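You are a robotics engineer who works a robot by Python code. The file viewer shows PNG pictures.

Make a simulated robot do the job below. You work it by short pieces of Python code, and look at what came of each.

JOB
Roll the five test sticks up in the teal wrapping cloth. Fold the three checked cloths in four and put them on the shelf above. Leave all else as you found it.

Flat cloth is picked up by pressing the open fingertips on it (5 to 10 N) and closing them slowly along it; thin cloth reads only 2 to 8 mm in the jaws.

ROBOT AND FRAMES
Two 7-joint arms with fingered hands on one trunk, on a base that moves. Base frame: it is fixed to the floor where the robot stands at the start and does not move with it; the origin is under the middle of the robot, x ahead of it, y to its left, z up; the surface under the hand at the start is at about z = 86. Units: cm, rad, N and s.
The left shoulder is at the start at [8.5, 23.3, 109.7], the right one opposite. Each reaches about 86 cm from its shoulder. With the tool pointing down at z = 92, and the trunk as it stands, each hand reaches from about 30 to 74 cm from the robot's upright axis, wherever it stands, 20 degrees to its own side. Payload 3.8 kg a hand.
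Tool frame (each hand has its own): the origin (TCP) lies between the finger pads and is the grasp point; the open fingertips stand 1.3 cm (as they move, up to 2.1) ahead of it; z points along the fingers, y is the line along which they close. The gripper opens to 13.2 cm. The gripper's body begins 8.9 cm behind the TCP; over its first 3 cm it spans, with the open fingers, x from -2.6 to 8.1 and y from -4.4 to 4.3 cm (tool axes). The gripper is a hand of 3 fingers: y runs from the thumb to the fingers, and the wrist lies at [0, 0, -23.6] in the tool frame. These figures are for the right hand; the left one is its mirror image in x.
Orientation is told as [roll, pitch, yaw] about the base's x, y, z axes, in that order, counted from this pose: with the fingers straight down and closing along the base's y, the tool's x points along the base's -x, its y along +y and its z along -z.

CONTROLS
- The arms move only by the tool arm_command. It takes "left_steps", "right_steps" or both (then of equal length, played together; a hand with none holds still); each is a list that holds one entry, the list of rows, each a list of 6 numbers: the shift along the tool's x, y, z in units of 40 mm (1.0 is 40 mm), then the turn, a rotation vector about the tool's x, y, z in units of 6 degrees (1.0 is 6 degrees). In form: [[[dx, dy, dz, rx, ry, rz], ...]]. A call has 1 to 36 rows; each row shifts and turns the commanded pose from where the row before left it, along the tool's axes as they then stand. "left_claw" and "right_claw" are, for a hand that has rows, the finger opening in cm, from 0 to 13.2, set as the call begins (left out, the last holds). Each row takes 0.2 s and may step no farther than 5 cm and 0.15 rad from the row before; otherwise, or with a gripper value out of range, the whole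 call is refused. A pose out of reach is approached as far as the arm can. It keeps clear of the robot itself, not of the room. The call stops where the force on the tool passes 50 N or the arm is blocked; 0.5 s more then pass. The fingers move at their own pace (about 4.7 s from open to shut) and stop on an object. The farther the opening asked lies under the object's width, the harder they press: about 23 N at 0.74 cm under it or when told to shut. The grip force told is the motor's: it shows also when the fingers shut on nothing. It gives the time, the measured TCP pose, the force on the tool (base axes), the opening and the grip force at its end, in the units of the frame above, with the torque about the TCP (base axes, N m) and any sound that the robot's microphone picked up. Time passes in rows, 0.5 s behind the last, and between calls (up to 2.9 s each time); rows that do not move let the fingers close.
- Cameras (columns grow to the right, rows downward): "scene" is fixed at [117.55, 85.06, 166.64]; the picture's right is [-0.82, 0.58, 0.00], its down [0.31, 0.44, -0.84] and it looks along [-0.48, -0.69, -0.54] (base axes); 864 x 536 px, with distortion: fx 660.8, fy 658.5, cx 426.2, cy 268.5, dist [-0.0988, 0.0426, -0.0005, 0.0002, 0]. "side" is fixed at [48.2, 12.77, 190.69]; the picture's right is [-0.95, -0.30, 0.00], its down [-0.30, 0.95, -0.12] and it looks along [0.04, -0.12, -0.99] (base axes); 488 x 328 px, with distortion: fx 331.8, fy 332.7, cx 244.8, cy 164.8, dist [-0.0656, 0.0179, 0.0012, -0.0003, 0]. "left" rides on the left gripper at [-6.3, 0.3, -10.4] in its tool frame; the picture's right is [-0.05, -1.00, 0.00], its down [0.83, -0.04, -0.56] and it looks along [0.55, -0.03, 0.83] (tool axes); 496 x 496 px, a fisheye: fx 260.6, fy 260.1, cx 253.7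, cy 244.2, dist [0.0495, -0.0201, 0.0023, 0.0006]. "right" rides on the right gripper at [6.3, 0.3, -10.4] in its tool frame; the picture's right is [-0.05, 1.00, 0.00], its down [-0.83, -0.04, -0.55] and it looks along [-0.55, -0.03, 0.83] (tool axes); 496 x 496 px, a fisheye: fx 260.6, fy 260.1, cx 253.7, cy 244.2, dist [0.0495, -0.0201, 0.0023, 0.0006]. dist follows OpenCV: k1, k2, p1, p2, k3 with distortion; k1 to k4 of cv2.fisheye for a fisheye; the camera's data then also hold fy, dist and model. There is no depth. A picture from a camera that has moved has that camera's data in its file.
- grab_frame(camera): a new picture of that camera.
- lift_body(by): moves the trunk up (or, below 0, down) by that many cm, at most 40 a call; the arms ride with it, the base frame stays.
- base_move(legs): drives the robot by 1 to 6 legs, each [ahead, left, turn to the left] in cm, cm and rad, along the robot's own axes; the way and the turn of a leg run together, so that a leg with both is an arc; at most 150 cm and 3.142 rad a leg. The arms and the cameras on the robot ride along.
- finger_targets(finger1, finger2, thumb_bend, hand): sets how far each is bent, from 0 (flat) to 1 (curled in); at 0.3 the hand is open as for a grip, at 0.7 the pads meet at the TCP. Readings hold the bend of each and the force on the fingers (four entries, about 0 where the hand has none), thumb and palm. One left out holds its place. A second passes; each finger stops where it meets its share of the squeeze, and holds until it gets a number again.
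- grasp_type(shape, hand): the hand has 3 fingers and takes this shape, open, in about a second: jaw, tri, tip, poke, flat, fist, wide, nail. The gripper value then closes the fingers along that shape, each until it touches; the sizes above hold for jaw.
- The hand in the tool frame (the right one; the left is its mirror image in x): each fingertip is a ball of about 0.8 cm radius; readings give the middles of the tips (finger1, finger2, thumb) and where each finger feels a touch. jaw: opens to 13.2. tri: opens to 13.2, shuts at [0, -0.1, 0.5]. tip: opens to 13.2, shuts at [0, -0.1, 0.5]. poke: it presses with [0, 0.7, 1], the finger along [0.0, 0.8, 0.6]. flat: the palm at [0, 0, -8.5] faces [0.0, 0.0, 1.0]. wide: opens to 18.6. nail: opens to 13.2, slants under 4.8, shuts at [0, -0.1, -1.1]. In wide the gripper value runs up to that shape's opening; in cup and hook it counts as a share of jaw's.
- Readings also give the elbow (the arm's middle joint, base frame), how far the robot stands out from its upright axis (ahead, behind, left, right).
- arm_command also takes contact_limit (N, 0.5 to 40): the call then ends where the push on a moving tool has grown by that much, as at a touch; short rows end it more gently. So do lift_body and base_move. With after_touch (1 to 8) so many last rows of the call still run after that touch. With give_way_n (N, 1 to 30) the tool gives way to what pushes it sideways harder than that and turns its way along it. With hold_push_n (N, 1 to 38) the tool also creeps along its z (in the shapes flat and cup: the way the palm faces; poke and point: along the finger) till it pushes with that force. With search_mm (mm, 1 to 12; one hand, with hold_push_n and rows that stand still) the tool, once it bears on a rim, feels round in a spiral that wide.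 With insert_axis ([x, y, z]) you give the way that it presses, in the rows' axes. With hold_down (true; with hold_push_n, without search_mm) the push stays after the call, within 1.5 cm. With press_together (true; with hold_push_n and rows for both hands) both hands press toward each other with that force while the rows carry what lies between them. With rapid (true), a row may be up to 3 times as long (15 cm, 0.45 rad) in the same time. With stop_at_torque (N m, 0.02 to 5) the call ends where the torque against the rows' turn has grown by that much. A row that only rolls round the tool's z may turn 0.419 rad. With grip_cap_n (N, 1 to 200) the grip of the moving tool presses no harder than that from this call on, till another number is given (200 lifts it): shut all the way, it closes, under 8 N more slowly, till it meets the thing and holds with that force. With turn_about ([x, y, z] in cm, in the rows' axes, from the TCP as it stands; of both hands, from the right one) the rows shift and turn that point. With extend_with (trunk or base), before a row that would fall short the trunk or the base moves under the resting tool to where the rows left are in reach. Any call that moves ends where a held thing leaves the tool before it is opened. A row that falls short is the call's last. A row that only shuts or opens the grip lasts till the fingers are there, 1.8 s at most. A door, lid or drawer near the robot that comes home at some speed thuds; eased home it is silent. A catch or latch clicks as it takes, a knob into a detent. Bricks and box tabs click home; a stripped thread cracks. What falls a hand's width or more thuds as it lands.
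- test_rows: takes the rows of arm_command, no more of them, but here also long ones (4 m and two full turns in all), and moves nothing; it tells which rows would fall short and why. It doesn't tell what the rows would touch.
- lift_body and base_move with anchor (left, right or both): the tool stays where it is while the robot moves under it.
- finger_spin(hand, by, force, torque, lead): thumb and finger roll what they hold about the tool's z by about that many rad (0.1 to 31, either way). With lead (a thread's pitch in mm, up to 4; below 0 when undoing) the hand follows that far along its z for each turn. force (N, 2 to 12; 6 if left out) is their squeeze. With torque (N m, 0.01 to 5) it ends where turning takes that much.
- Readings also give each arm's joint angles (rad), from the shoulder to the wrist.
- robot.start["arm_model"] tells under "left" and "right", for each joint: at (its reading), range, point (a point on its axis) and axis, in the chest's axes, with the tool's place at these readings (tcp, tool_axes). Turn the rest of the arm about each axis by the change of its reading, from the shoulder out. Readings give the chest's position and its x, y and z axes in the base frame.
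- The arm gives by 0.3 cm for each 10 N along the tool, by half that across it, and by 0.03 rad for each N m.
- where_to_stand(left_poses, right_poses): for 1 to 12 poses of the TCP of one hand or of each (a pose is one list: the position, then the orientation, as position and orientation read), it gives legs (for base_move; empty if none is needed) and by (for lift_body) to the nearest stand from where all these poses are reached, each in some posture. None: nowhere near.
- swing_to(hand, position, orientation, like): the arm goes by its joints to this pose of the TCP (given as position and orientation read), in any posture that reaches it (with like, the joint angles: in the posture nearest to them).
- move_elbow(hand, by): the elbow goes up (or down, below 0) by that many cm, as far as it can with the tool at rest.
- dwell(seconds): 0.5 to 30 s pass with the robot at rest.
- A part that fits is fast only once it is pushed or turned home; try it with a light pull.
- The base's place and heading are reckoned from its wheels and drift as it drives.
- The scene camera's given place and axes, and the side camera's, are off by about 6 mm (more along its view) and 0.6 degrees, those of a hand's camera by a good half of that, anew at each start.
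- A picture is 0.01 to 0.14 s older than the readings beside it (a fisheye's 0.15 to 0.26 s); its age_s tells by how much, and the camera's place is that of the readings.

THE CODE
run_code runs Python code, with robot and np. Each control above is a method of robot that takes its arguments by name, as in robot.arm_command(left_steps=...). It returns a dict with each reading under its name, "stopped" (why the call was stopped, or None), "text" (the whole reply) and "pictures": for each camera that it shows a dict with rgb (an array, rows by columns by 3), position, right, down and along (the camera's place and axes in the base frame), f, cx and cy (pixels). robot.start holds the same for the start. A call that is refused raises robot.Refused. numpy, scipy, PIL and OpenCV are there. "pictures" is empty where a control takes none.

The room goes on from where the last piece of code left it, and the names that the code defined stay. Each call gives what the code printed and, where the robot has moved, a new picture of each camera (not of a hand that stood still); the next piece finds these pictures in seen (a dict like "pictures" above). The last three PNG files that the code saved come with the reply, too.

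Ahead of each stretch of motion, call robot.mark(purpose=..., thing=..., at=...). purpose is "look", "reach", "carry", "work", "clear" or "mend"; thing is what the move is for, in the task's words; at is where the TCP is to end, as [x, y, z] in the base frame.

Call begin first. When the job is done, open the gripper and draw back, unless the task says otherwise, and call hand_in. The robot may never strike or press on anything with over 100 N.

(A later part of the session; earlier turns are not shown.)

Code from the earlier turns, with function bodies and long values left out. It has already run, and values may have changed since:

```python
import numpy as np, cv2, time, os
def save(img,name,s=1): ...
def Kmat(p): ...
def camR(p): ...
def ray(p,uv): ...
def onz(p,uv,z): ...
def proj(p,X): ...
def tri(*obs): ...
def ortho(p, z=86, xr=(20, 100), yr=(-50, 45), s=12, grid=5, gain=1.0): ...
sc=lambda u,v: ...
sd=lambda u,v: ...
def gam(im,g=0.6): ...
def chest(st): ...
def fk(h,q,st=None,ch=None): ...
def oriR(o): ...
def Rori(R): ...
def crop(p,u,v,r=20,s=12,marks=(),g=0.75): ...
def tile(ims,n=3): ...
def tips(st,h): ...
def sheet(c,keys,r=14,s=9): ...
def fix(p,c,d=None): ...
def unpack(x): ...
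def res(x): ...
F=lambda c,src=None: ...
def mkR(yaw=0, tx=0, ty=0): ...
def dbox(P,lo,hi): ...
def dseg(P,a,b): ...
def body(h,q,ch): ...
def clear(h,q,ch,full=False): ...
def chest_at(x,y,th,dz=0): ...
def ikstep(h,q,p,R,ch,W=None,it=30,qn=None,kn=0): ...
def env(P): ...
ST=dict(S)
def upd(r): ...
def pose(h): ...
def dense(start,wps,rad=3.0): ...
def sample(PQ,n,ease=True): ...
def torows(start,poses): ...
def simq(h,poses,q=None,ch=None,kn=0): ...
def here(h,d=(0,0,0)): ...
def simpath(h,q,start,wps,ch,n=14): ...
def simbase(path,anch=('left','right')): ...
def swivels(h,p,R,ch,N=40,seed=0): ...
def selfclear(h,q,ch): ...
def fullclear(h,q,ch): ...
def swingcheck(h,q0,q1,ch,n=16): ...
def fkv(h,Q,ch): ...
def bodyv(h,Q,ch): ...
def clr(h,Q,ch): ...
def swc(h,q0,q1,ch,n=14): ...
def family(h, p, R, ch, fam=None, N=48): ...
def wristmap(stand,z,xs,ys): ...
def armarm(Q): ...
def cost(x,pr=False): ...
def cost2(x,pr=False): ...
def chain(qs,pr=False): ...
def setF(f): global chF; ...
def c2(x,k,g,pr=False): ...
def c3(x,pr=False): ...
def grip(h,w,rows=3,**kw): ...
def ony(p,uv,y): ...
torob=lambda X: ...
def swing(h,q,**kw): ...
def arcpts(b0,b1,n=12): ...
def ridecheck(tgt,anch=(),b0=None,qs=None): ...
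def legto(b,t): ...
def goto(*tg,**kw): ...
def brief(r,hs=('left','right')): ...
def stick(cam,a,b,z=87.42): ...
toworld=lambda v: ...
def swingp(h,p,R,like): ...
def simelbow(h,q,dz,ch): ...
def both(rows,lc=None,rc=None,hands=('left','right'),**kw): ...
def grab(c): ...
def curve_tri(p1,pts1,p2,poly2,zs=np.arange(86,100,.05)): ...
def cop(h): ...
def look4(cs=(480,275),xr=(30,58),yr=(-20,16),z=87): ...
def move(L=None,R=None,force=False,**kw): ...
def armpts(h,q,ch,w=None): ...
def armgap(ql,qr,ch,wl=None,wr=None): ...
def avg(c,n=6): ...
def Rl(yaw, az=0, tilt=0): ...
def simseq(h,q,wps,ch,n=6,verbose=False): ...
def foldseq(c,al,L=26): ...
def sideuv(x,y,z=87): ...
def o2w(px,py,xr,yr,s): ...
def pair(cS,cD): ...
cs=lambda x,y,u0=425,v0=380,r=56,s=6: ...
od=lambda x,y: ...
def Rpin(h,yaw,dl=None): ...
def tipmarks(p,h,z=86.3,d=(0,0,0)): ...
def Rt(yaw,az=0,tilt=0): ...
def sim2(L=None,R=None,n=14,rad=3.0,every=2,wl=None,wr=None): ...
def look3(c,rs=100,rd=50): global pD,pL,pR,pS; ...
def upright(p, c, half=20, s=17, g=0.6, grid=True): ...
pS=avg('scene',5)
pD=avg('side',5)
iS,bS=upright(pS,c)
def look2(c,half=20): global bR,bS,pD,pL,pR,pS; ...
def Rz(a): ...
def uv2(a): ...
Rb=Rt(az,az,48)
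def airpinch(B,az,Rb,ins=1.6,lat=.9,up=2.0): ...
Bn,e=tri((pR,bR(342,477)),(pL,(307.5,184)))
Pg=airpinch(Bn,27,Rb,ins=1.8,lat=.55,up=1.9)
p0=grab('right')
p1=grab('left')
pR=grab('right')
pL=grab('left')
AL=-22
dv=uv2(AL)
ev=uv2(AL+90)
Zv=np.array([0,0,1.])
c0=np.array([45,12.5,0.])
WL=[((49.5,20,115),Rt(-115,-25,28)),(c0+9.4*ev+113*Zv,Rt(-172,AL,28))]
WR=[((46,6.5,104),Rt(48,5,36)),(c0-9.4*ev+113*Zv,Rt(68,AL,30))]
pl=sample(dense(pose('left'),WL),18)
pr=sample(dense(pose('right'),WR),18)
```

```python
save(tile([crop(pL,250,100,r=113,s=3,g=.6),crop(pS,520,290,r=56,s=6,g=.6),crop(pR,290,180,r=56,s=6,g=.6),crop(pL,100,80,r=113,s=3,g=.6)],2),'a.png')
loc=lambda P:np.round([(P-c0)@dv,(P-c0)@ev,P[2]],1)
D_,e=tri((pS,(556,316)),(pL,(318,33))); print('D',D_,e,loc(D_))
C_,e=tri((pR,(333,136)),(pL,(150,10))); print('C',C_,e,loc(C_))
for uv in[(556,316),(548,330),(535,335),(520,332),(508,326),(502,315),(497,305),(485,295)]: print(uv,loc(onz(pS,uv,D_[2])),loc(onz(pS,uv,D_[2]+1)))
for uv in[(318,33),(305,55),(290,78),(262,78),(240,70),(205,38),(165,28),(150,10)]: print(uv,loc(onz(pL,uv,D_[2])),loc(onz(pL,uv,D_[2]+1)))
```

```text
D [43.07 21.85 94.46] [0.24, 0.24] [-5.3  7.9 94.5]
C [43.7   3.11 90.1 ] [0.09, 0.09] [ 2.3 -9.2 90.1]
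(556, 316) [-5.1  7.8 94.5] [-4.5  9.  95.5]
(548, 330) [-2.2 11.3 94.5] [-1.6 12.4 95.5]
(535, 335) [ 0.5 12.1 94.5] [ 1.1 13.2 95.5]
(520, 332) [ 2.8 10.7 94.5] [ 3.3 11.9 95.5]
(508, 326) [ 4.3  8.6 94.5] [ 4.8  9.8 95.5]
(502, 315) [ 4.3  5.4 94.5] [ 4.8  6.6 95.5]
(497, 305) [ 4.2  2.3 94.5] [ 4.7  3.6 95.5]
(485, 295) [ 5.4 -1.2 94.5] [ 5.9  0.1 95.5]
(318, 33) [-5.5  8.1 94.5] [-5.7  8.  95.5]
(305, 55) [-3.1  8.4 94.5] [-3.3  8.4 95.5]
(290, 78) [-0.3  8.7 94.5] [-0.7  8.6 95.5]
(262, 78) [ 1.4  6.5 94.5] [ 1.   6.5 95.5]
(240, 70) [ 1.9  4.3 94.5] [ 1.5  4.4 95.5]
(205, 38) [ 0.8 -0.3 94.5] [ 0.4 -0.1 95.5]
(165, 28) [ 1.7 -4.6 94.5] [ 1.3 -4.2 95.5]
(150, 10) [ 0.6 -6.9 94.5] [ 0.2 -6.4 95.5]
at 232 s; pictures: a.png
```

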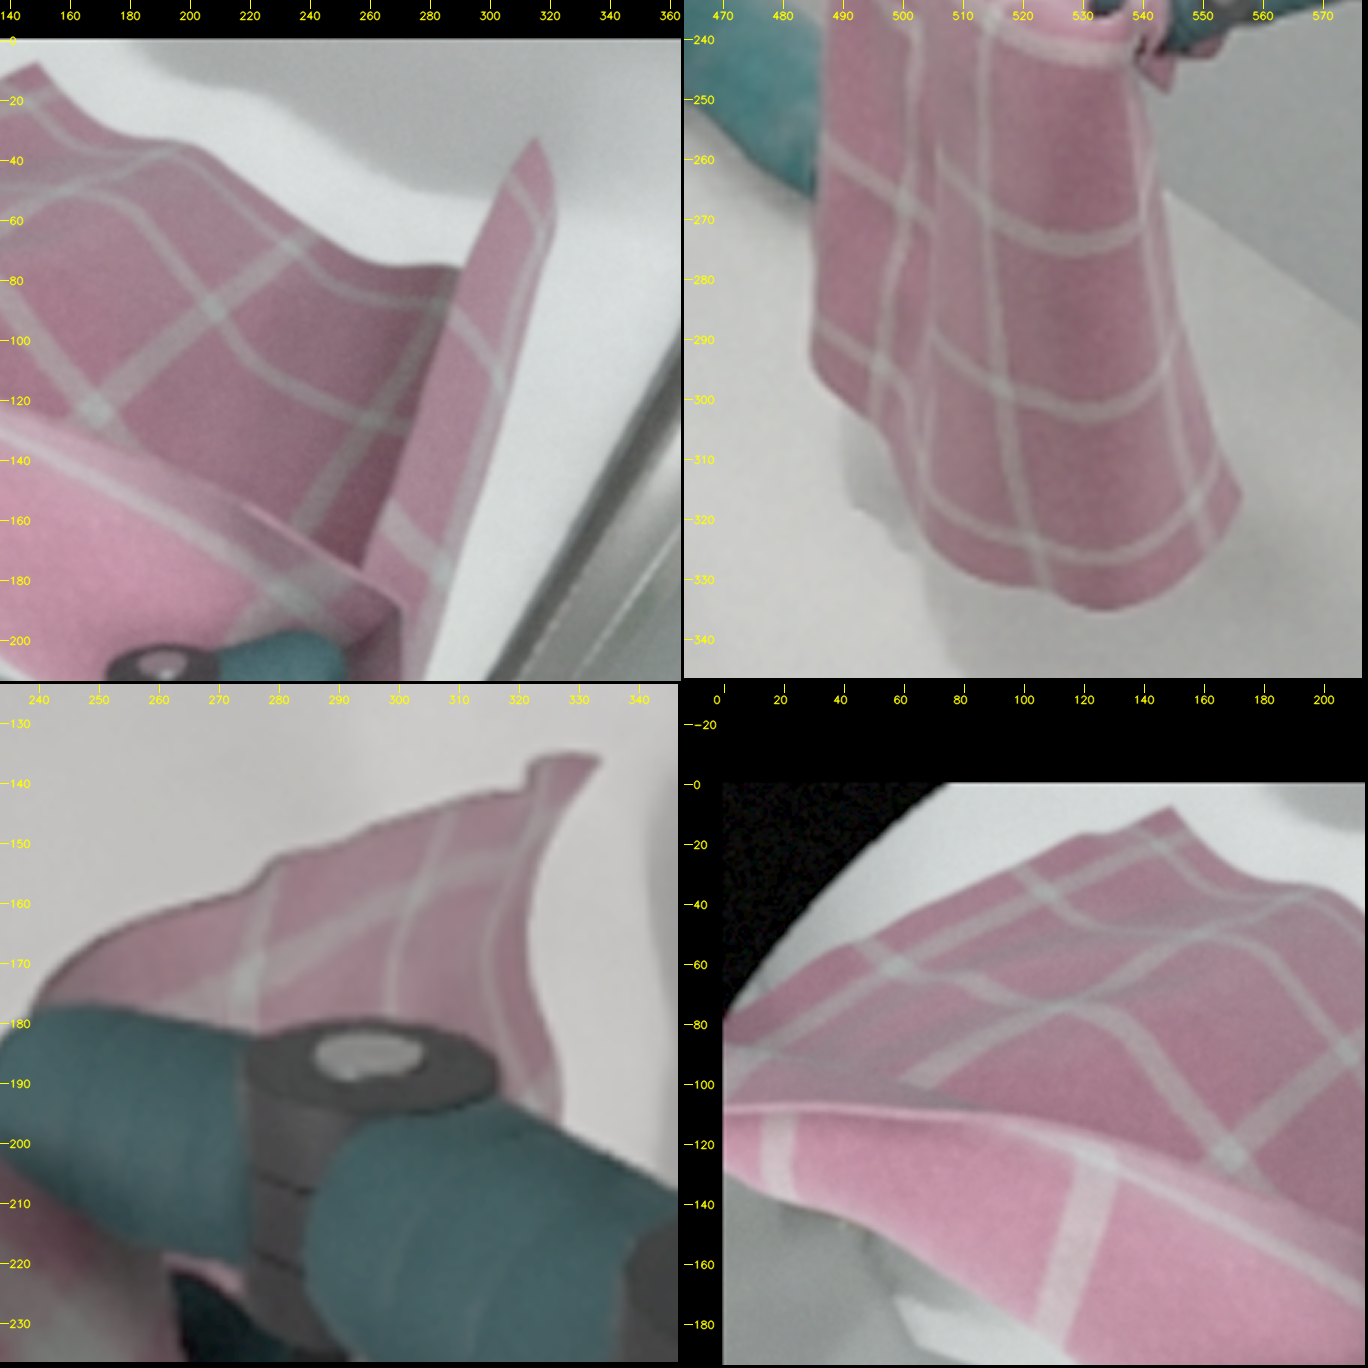

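```python
def Rlean(yaw,f=0,l=0):
    v=f*dv+l*ev; return mkR(yaw,v[0],v[1])
def W2(path,hw=9.4,yl=-176,yr=68,de=0):
    # path: (s,z,forward lean,left lean)
    return ([(c0+s*dv+(hw+de)*ev+z*Zv,Rlean(yl,f,l)) for s,z,f,l in path],[(c0+s*dv+(de-hw)*ev+z*Zv,Rlean(yr,f,l*.7)) for s,z,f,l in path])
WL,WR=W2([(-3.5,110.5,28,8),(-1.5,107.5,25,12),(3,103.5,20,14),(10,98,18,14),(17,95,24,12)],hw=9.55)
Q=sim2(WL,WR,n=16,every=2,rad=1.5)
```

```text
l [ 47.  22. 111.] q[ 2.46  1.09 -1.24  1.97 -1.44  1.86 -2.64] e0.0 (12.3, 'beak', 'upper') self18 | r [ 39.   5. 111.] q[ 2.44  1.11 -1.28  1.9  -1.44  1.49  1.19] e0.0 (11.9, 'shelf', 'fore') self18 |  (9.8, 'hand', 'hand')
l [ 47.  22. 109.] q[ 2.44  1.03 -1.3   1.97 -1.45  1.89 -2.64] e0.0 (12.2, 'beak', 'upper') self17 | r [ 40.   4. 108.] q[ 2.36  1.13 -1.28  1.91 -1.42  1.42  1.16] e0.0 (9.9, 'shelf', 'fore') self18 |  (9.6, 'hand', 'hand')
l [ 49.  21. 106.] q[ 2.38  1.   -1.35  1.87 -1.5   1.87 -2.72] e0.0 (11.3, 'beak', 'upper') self17 | r [ 42.   3. 105.] q[ 2.3   1.08 -1.31  1.79 -1.42  1.38  1.07] e0.0 (7.1, 'shelf', 'fore') self18 |  (9.3, 'hand', 'hand')
l [ 52.  20. 103.] q[ 2.32  0.97 -1.39  1.76 -1.55  1.83 -2.82] e0.0 (10.4, 'beak', 'upper') self17 | r [ 45.   2. 103.] q[ 2.24  1.01 -1.33  1.65 -1.42  1.36  0.98] e0.0 (4.8, 'shelf', 'fore') self17 |  (9.3, 'hand', 'hand')
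l [ 55.  19. 100.] q[ 2.26  0.94 -1.42  1.65 -1.61  1.78 -2.9 ] e0.0 (9.6, 'beak', 'upper') self17 | r [ 48.   1. 100.] q[ 2.2   0.93 -1.36  1.52 -1.44  1.33  0.9 ] e0.0 (3.7, 'shelf', 'fore') self17 |  (9.3, 'hand', 'hand')
l [59. 17. 98.] q[ 2.32  0.91 -1.61  1.54 -1.57  1.61 -2.98] e0.0 (10.3, 'beak', 'upper') self16 | r [52. -0. 98.] q[ 2.17  0.85 -1.38  1.37 -1.46  1.29  0.82] e0.0 (3.2, 'shelf', 'fore') self16 |  (9.3, 'hand', 'hand')
l [64. 18. 97.] q[ 2.46  0.91 -1.92  1.46 -1.5   1.37 -2.98] e5.7 (12.1, 'beak', 'upper') self16 | r [55. -2. 96.] q[ 2.14  0.77 -1.4   1.23 -1.52  1.23  0.76] e0.0 (3.8, 'shelf', 'fore') self15 |  (11.5, 'cam', 'hand')
l [66. 17. 96.] q[ 2.43  0.9  -1.92  1.41 -1.55  1.32 -2.98] e6.8 (11.5, 'beak', 'upper') self16 | r [57. -3. 95.] q[ 2.13  0.72 -1.4   1.14 -1.54  1.19  0.72] e0.0 (4.5, 'shelf', 'fore') self15 |  (11.7, 'cam', 'hand')
at 232 s; pictures: none, as the robot has not moved
```

```python
WL,WR=W2([(-3.5,110.5,28,6),(-1.5,107.5,26,9),(3,103.5,23,10),(10,98,22,10),(17,95,27,8)],hw=9.55,yl=-165)
Q=sim2(WL,WR,n=16,every=5,rad=1.5)
assert min(s[0][6] for s in Q['left'])>-2.95
r=move(L=WL,R=WR,n=16,rad=1.5,hold=1)
look3((54,9,90),rs=60)
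```

```text
l [ 48.  22. 107.] q[ 2.39  1.05 -1.32  1.96 -1.5   1.83 -2.48] e0.0 (11.5, 'beak', 'upper') self17 | r [ 41.   4. 107.] q[ 2.34  1.1  -1.31  1.88 -1.46  1.41  1.15] e0.0 (8.9, 'shelf', 'fore') self18 |  (9.1, 'cam', 'hand')
l [ 56.  19. 100.] q[ 2.25  1.   -1.41  1.74 -1.65  1.7  -2.67] e0.0 (9.3, 'beak', 'upper') self17 | r [ 48.   1. 100.] q[ 2.22  0.94 -1.38  1.58 -1.52  1.31  0.97] e0.0 (4.3, 'shelf', 'fore') self17 |  (9.1, 'cam', 'hand')
l [64. 15. 95.] q[ 2.15  0.94 -1.46  1.51 -1.81  1.51 -2.83] e0.0 (7.6, 'beak', 'upper') self17 | r [57. -2. 95.] q[ 2.14  0.75 -1.43  1.25 -1.62  1.18  0.81] e0.0 (4.4, 'shelf', 'fore') self15 |  (9.1, 'cam', 'hand')
l [64. 15. 95.] q[ 2.14  0.93 -1.47  1.49 -1.82  1.5  -2.84] e0.0 (7.4, 'beak', 'upper') self17 | r [57. -3. 95.] q[ 2.14  0.74 -1.43  1.21 -1.63  1.17  0.8 ] e0.0 (4.5, 'shelf', 'fore') self15 |  (9.1, 'cam', 'hand')
t 236.7 stopped: None
  left [64.39 14.98 95.02] [  10.7   26.3 -162.5] F [-0.8, -1.1, 0.1] w 0.0 gf 23.3 elb [ 51.  46. 117.] q [ 2.18  0.94 -1.53  1.48 -1.79  1.46 -2.83] (8.1, 'beak', 'upper')
  right [57.14 -2.61 94.94] [-27.   -5.6  69.7] F [-0.2, 0.2, -0.2] w 0.0 gf 22.9 elb [ 17.  -9. 115.] q [ 2.13  0.74 -1.42  1.21 -1.63  1.17  0.79] (4.6, 'shelf', 'fore')
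at 237 s; pictures: scene, right, left, side, a.png
```

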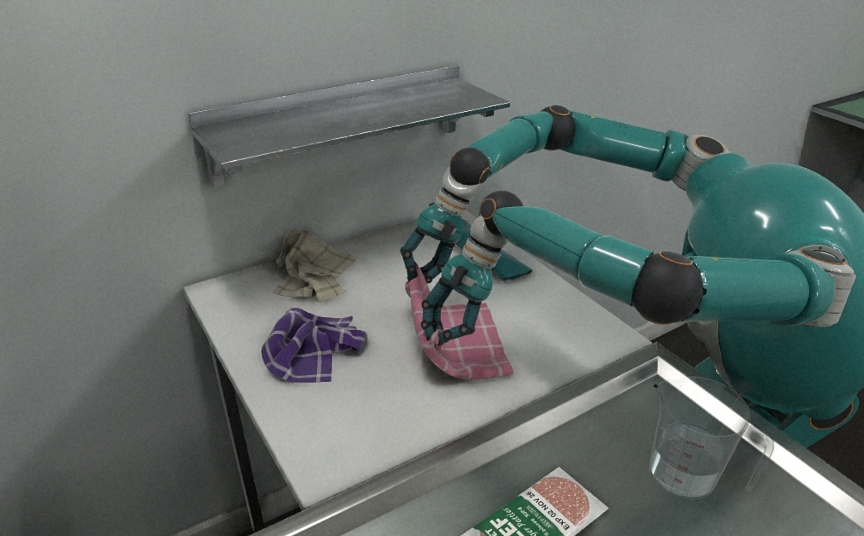

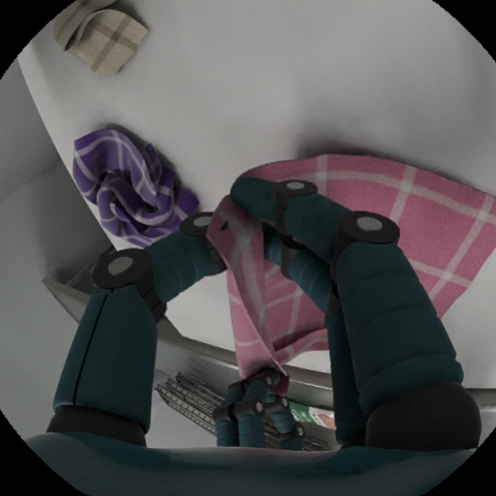

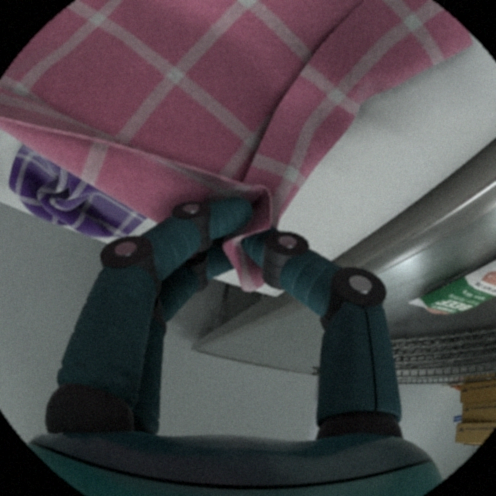

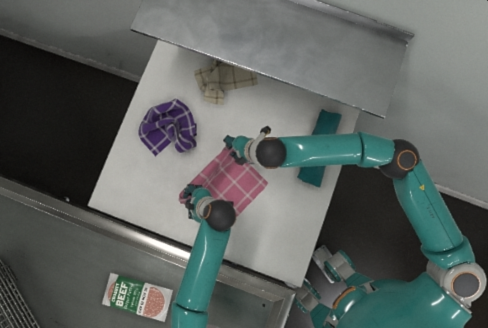

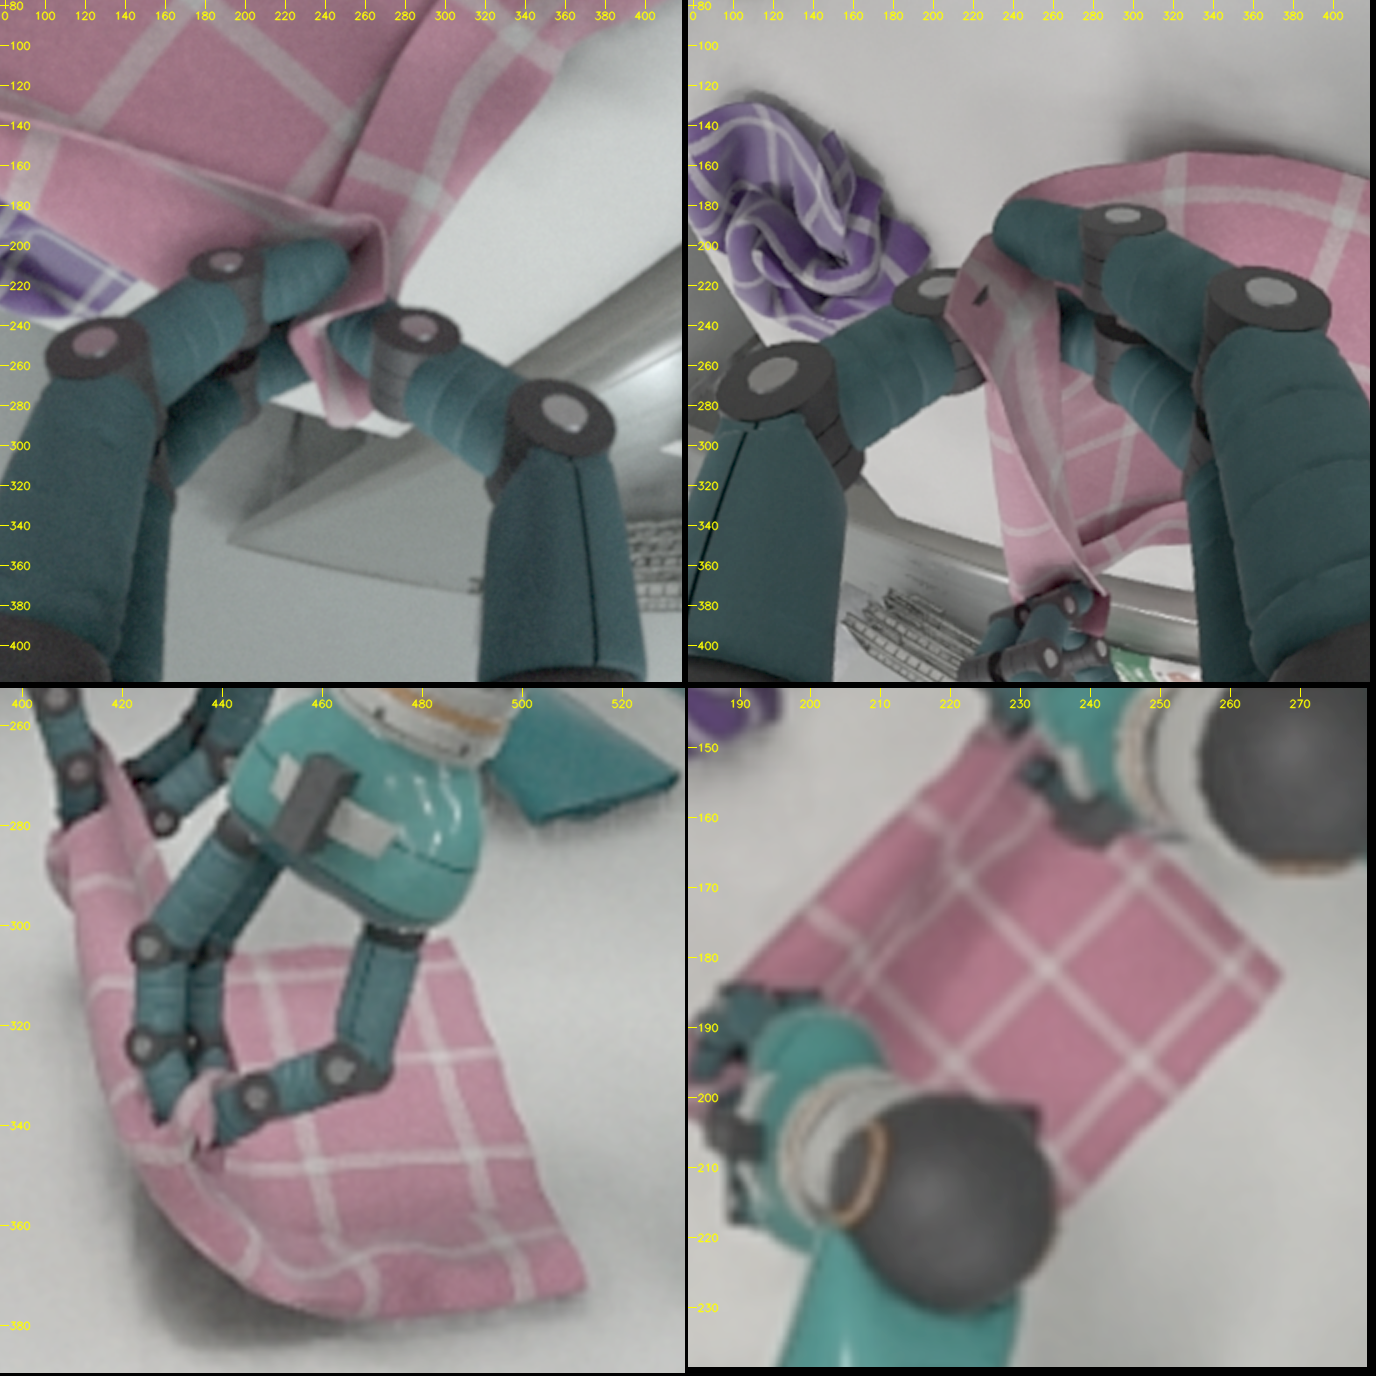

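```python
def orthoL(p,z,sr,er,s=20,g=.7,o=None,d=None):
    o=c0 if o is None else o; d=dv if d is None else d; e=np.array([-d[1],d[0],0])
    ss=sr[1]-(np.arange(int((sr[1]-sr[0])*s))+.5)/s; es=er[1]-(np.arange(int((er[1]-er[0])*s))+.5)/s
    S_,E_=np.meshgrid(ss,es,indexing='ij'); P=np.array([o[0],o[1],z])+S_.ravel()[:,None]*d+E_.ravel()[:,None]*e
    uv=proj(p,P).astype(np.float32); im=gam(cv2.remap(p['rgb'],uv[:,0].reshape(S_.shape),uv[:,1].reshape(S_.shape),cv2.INTER_CUBIC),g).copy(); ov=im.copy()
    A=range(int(np.ceil(sr[0]/5)*5),int(sr[1])+1,5); B=range(int(np.ceil(er[0]/5)*5),int(er[1])+1,5)
    for a in A: cv2.line(ov,(0,int((sr[1]-a)*s)),(im.shape[1],int((sr[1]-a)*s)),(0,0,255),1)
    for b in B: cv2.line(ov,(int((er[1]-b)*s),0),(int((er[1]-b)*s),im.shape[0]),(0,0,255),1)
    im=cv2.addWeighted(ov,.25,im,.75,0)
    for a in A: cv2.putText(im,str(a),(2,int((sr[1]-a)*s)+4),0,.4,(0,0,255),1,cv2.LINE_AA)
    for b in B: cv2.putText(im,str(b),(int((er[1]-b)*s)-8,11),0,.4,(0,0,255),1,cv2.LINE_AA)
    return im
save(tile([orthoL(p,86.2,(-6,26),(-17,17),20) for p in(pS,pD,pL,pR)],2),'a.png')
for nm,uv in[('C',(485.5,303)),('D',(513,373))]: P=onz(pS,uv,86.2); print(nm,P.round(2),loc(P))
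```

```text
C [43.43  2.86 86.2 ] [ 2.2 -9.5 86.2]
D [52.94 22.12 86.2 ] [ 3.8 11.9 86.2]
at 237 s; pictures: a.png
```

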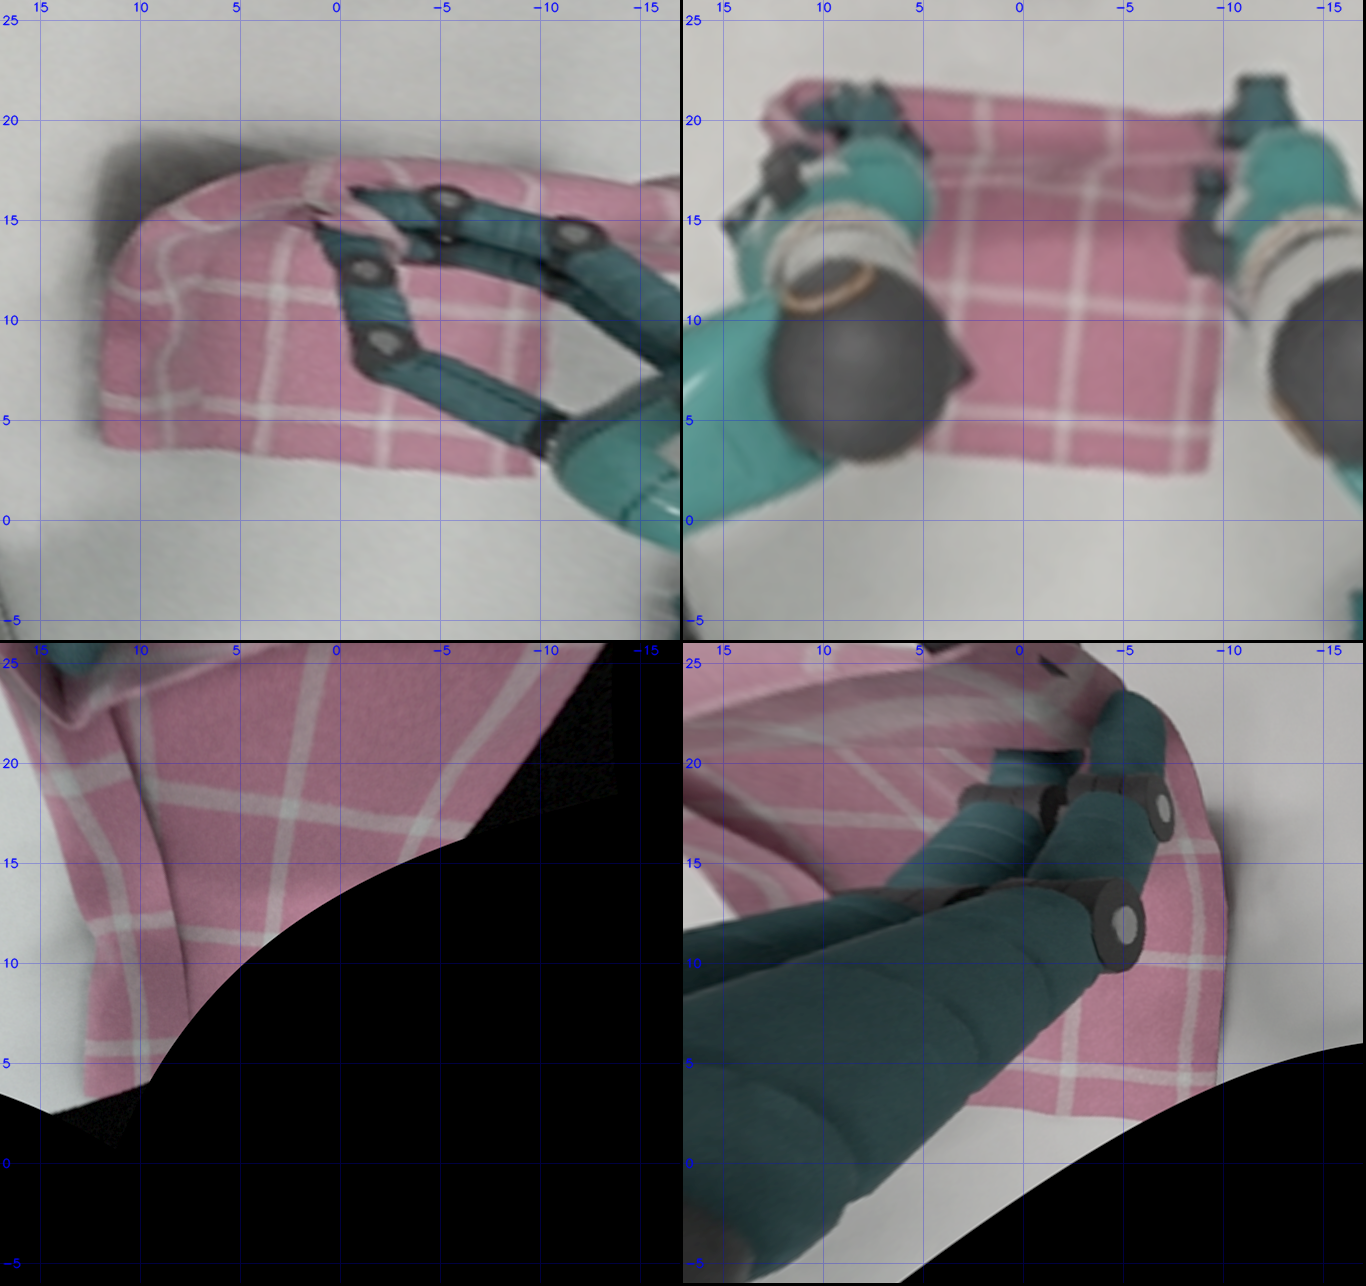

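```python
WR=[((56,0,104),Rt(68,AL,30)),((53,4,122),Rt(68,AL,42))]
WL=[((61,19,99),Rt(-145,-35,30)),((50,19,102),Rt(-75,-75,48))]
Q=sim2(WL,WR,n=16,every=2,wl=2.6)
```

```text
l [63. 17. 97.] q[ 2.17  1.07 -1.47  1.64 -1.76  1.42 -2.65] e0.0 (7.9, 'beak', 'upper') self18 | r [57. -2. 98.] q[ 2.19  0.74 -1.42  1.24 -1.63  1.22  0.83] e0.0 (4.7, 'shelf', 'fore') self15 |  (9.6, 'cam', 'hand')
l [61. 19. 99.] q[ 2.15  1.22 -1.4   1.81 -1.74  1.34 -2.42] e0.0 (7.9, 'beak', 'upper') self19 | r [ 56.  -1. 101.] q[ 2.26  0.73 -1.42  1.26 -1.64  1.29  0.87] e0.0 (5.5, 'shelf', 'fore') self15 |  (10.5, 'cam', 'hand')
l [ 59.  19. 100.] q[ 2.12  1.28 -1.35  1.87 -1.67  1.29 -2.2 ] e0.0 (7.8, 'beak', 'upper') self20 | r [ 56.   0. 105.] q[ 2.33  0.73 -1.42  1.27 -1.64  1.34  0.89] e0.0 (6.5, 'shelf', 'upper') self14 |  (9.9, 'cam', 'hand')
l [ 57.  19. 100.] q[ 2.09  1.34 -1.3   1.93 -1.61  1.22 -1.98] e0.0 (7.8, 'beak', 'upper') self20 | r [ 55.   1. 109.] q[ 2.38  0.75 -1.4   1.3  -1.64  1.37  0.91] e0.0 (7.4, 'shelf', 'upper') self14 |  (10.0, 'cam', 'hand')
l [ 55.  19. 101.] q[ 2.06  1.4  -1.27  2.01 -1.57  1.13 -1.74] e0.0 (7.7, 'beak', 'upper') self20 | r [ 55.   2. 112.] q[ 2.44  0.76 -1.38  1.31 -1.64  1.4   0.93] e0.0 (8.7, 'shelf', 'upper') self14 |  (10.9, 'cam', 'fing')
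l [ 53.  19. 101.] q[ 2.03  1.46 -1.24  2.1  -1.58  1.02 -1.47] e0.0 (7.8, 'beak', 'upper') self21 | r [ 54.   3. 116.] q[ 2.49  0.77 -1.37  1.31 -1.63  1.43  0.93] e0.0 (10.1, 'shelf', 'upper') self14 |  (11.8, 'cam', 'fing')
l [ 51.  19. 102.] q[ 1.99  1.52 -1.22  2.2  -1.64  0.91 -1.16] e0.0 (7.9, 'beak', 'upper') self21 | r [ 53.   4. 120.] q[ 2.55  0.77 -1.35  1.3  -1.63  1.45  0.93] e0.0 (11.7, 'shelf', 'upper') self14 |  (13.4, 'cam', 'fing')
l [ 50.  19. 102.] q[ 1.97  1.55 -1.2   2.27 -1.71  0.85 -0.94] e0.0 (8.0, 'beak', 'upper') self21 | r [ 53.   4. 122.] q[ 2.58  0.76 -1.34  1.28 -1.63  1.47  0.92] e0.0 (12.7, 'shelf', 'upper') self14 |  (14.7, 'cam', 'fing')
at 237 s; pictures: none, as the robot has not moved
```

```python
robot.mark(purpose='mend',thing='pink checked cloth',at=[53,4,122])
r=grip('left',2.8,rows=5)
i0=crop(grab('scene'),465,330,r=68,s=5,g=.6)
r=move(L=WL,R=WR,n=16,hold=3)
def look2(c,half=20,h='right'):
    global pL,pR,pS,pD,bH,bS
    pL=avg('left',3); pR=avg('right',3); pS=avg('scene',3); pD=avg('side',3)
    a,o=(pR,pL) if h=='right' else (pL,pR)
    iH,bH=upright(a,c,half,340/half); iS,bS0=upright(pS,c,half,340/half); bS=lambda x,y:bS0(x-685,y)
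    b=proj(pD,np.array([c],float))[0]
    save(tile([iH,iS,crop(o,248,170,r=170,s=2,g=.6),crop(pD,*b,r=48,s=7,g=.8)],2),'a.png')
look2((54,4,105),h='left'); save(i0,'b.png')
```

```text
t 238.4 stopped: None
  left [64.39 14.99 95.01] [  10.7   26.3 -162.5] F [-0.7, -0.8, 0.1] w 2.87 gf 0.0 elb [ 51.  46. 117.] q [ 2.18  0.94 -1.53  1.48 -1.79  1.46 -2.83] (8.0, 'beak', 'upper')
t 242.3 stopped: None
  left [ 49.95  18.99 101.96] [  0.4 -47.6 -75.5] F [-0.8, -0.4, 0.8] w 2.87 gf 0.1 elb [ 48.  66. 117.] q [ 1.97  1.55 -1.21  2.27 -1.71  0.85 -0.95] (8.0, 'beak', 'upper')
  right [ 53.08   4.07 122.05] [-41.8   0.3  67.6] F [-0.2, -0.1, 0.2] w 0.0 gf 22.1 elb [ 15.  -4. 129.] q [ 2.58  0.75 -1.34  1.26 -1.64  1.48  0.92] (12.7, 'shelf', 'upper')
at 243 s; pictures: scene, right, left, side, a.png, b.png
```

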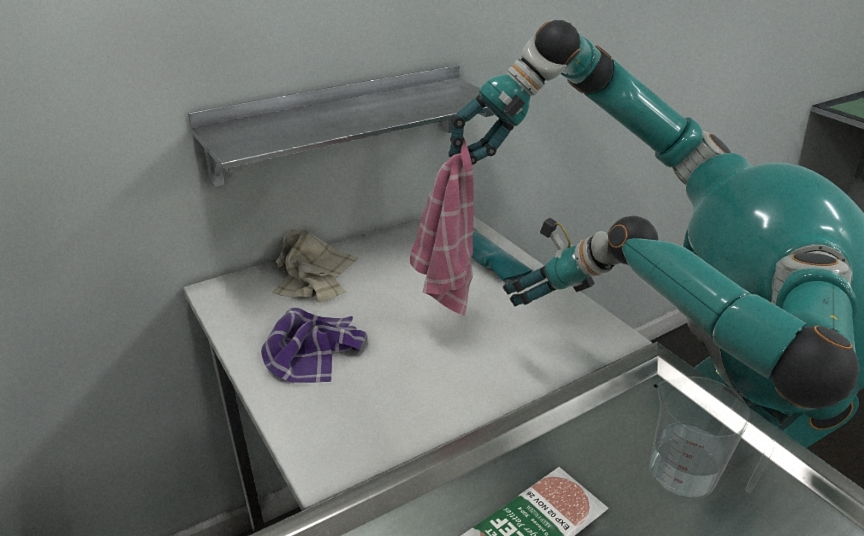

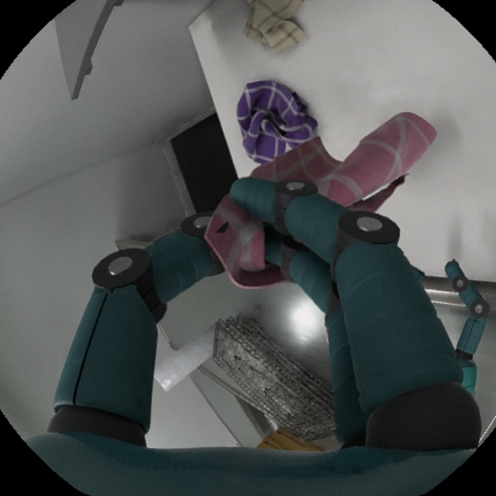

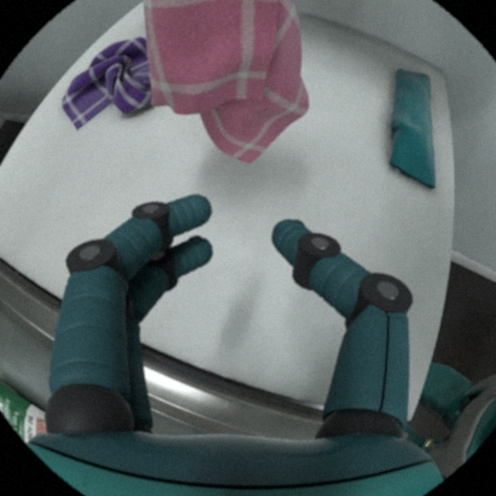

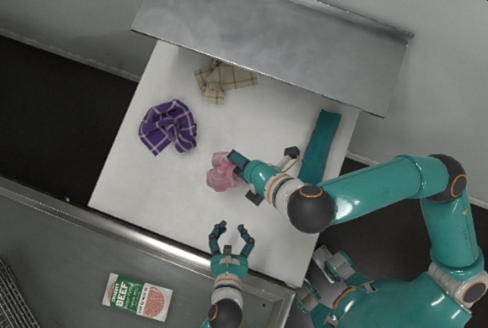

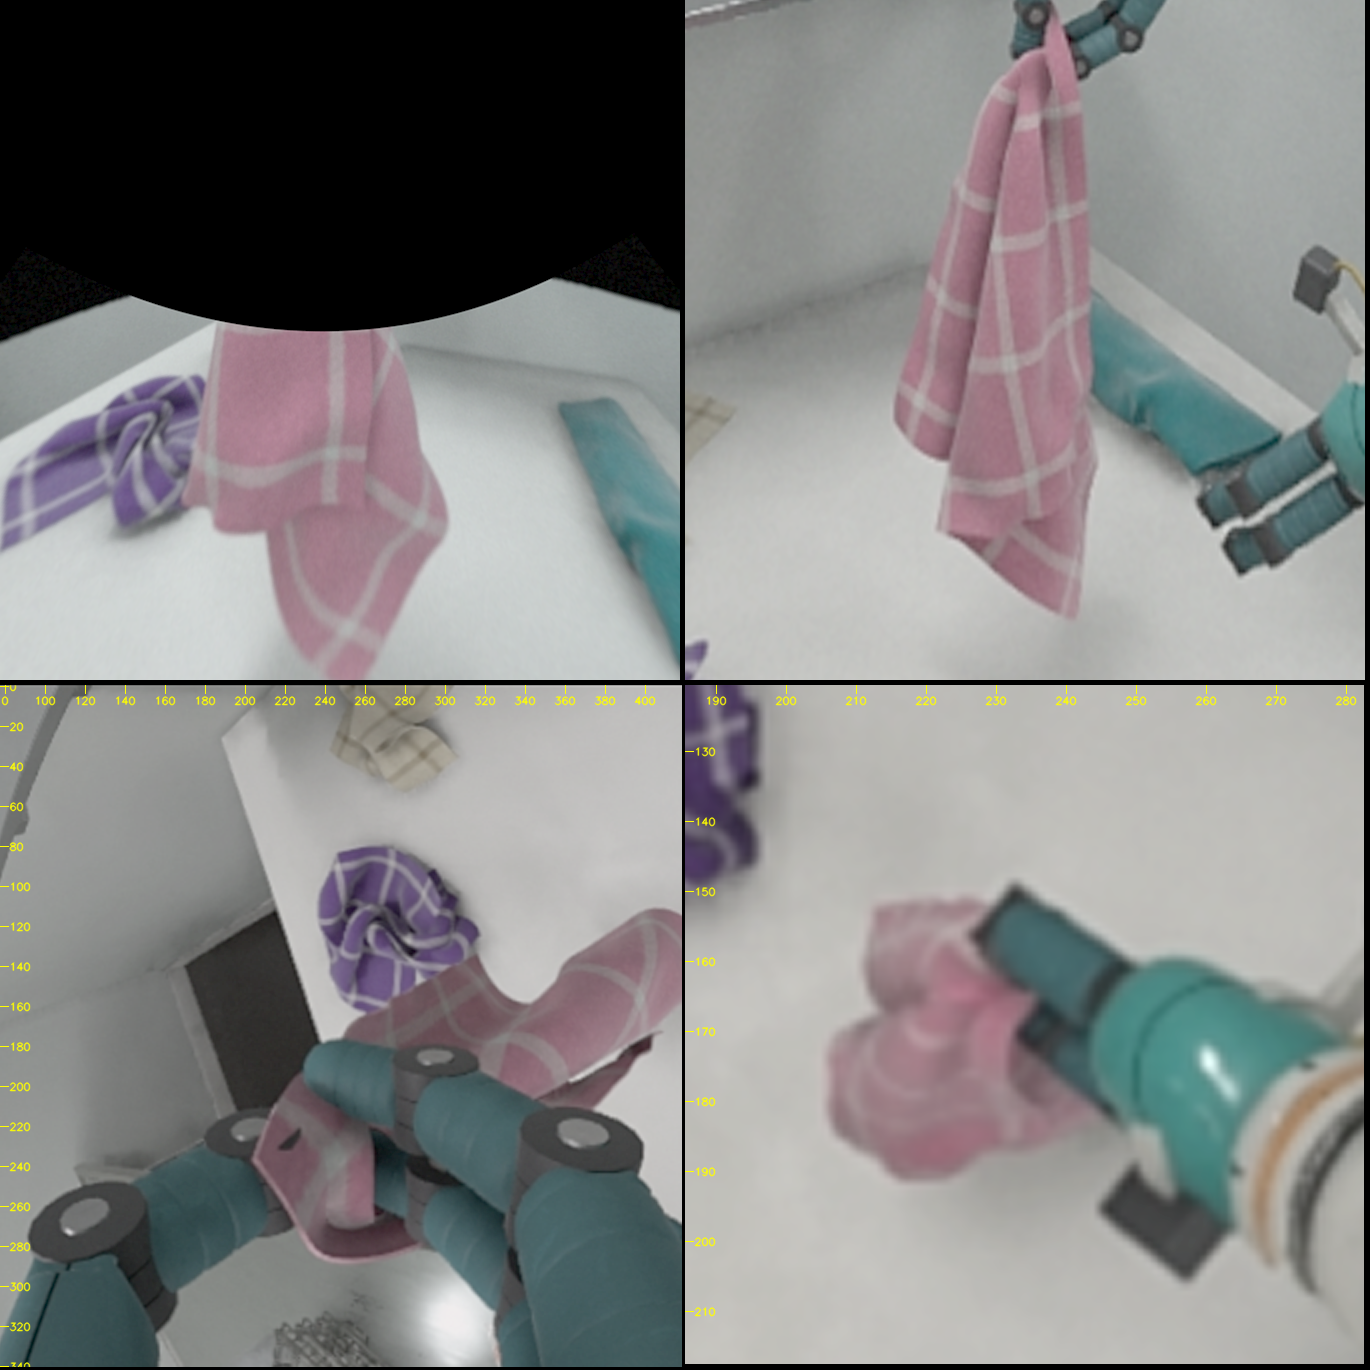

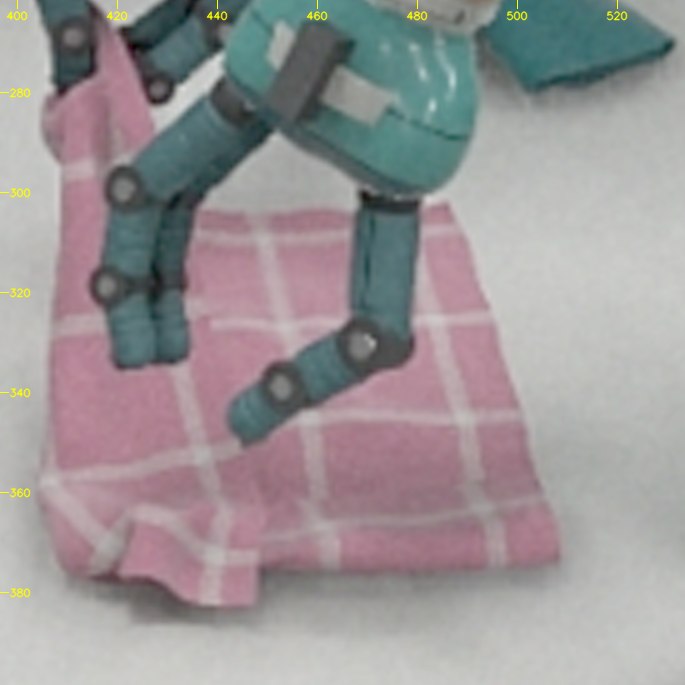

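```python
save(tile([crop(pL,240,80,r=85,s=4,g=.6),crop(pR,385,170,r=56,s=6,g=.6),crop(pS,448,280,r=42,s=8,g=.6),crop(pD,228,175,r=28,s=12,g=.8)],2),'a.png')
print('A',tri((pL,(266,99)),(pR,(409,174))),tri((pL,(266,99)),(pR,(404,177))),tri((pL,(266,99)),(pS,(467,284))))
```

```text
A (array([51.56,  7.58, 99.37]), [0.07, 0.07]) (array([51.81,  7.79, 99.67]), [0.37, 0.37]) (array([51.81,  6.09, 96.82]), [0.76, 0.76])
at 243 s; pictures: a.png
```

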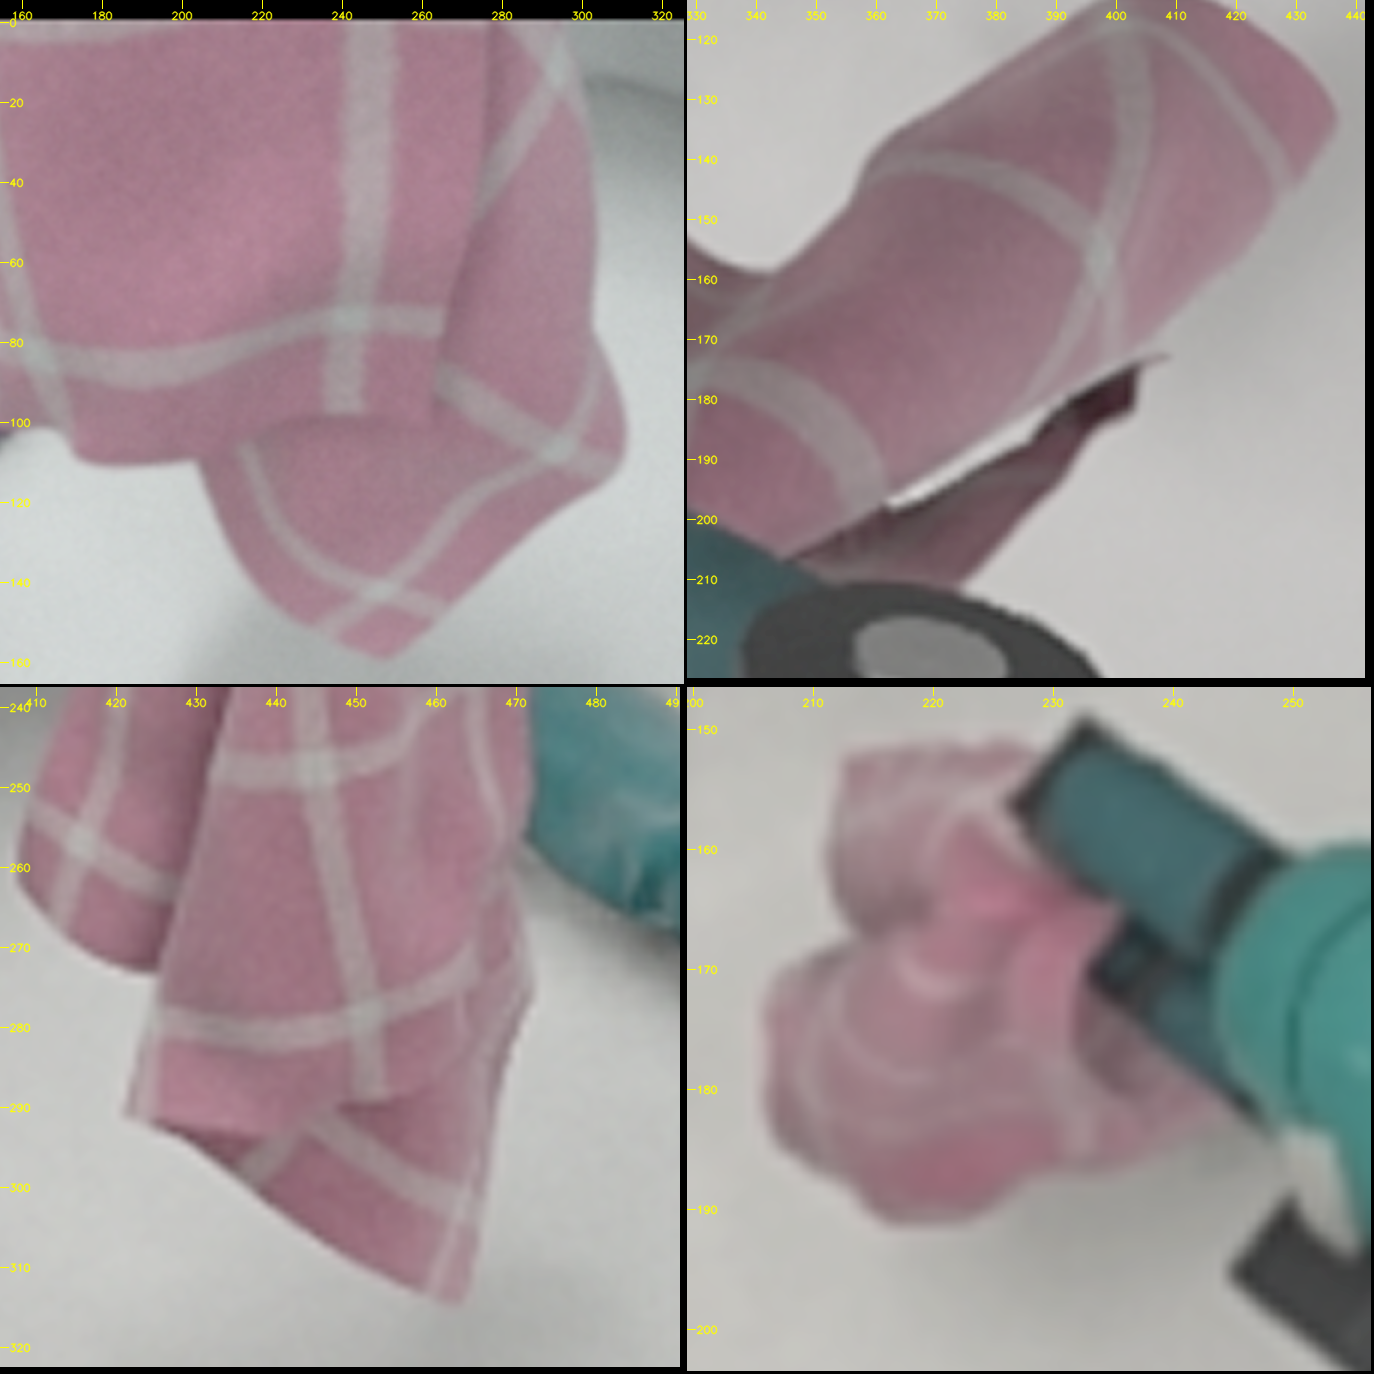

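```python
def T(**k): 
    cams={'L':pL,'R':pR,'S':pS,'D':pD}; return tri(*[(cams[c],uv) for c,uv in k.items()])
print('A',T(L=(263,98),S=(463,283)),T(L=(263,98),R=(403,177)),T(L=(263,98),R=(403,177),S=(463,283)))
print('x1',T(L=(242,74),S=(452,279)))
print('x1 bottom',T(L=(240,98),S=(453,289)))
print('x2',T(L=(165,83),S=(425,280)), 'bottom',T(L=(172,104),S=(423,291)),T(L=(195,111),S=(437,294)))
print('x up',T(L=(247,1),S=(445,248)))
print('D',T(L=(251,159),S=(463,315),R=(409,173)),T(L=(251,159),S=(463,315)))
print('lobe',T(L=(311,103),R=(437,133)),T(L=(293,107),R=(418,123)),T(L=(292,14),R=(397,156)),T(L=(292,14),R=(357,190)))
print('C',T(R=(316,136),D=(228,151)))
```

```text
A (array([52.18,  5.53, 96.62]), [0.53, 0.53]) (array([51.99,  7.77, 99.66]), [0.31, 0.31]) (array([52.63,  7.41, 98.15]), [1.07, 0.67, 0.94])
x1 (array([54.35,  4.92, 98.18]), [0.65, 0.65])
x1 bottom (array([54.32,  5.35, 95.91]), [0.45, 0.45])
x2 (array([60.56,  6.29, 99.27]), [1.01, 1.01]) bottom (array([60.62,  6.1 , 96.64]), [1.21, 1.21]) (array([58.18,  6.57, 95.88]), [0.64, 0.64])
x up (array([ 54.7 ,   3.29, 104.29]), [0.7, 0.7])
D (array([53.16,  8.5 , 91.2 ]), [1.0, 0.67, 0.69]) (array([52.53,  6.95, 89.49]), [0.09, 0.09])
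lobe (array([47.99,  3.9 , 96.71]), [0.07, 0.07]) (array([49.91,  2.53, 94.3 ]), [0.31, 0.31]) (array([ 50.97,   4.66, 105.26]), [0.01, 0.01]) (array([ 52.53,   6.78, 107.2 ]), [2.03, 2.03])
C (array([ 56.29,   0.87, 109.18]), [0.33, 0.33])
at 243 s; pictures: none, as the robot has not moved
```

```python
pL=avg('left',3); pR=avg('right',3); pS=avg('scene',3); pD=avg('side',3)
TL=tips(ST,'left'); TR_=tips(ST,'right')
save(tile([crop(pL,240,80,r=85,s=4,g=.6),crop(pR,385,170,r=56,s=6,g=.6),crop(pS,448,280,r=42,s=8,g=.6),crop(pS,490,225,r=85,s=4,g=.6,marks=proj(pS,np.vstack([TL,TR_])))],2),'a.png')
```

```text
at 244 s; pictures: a.png
```

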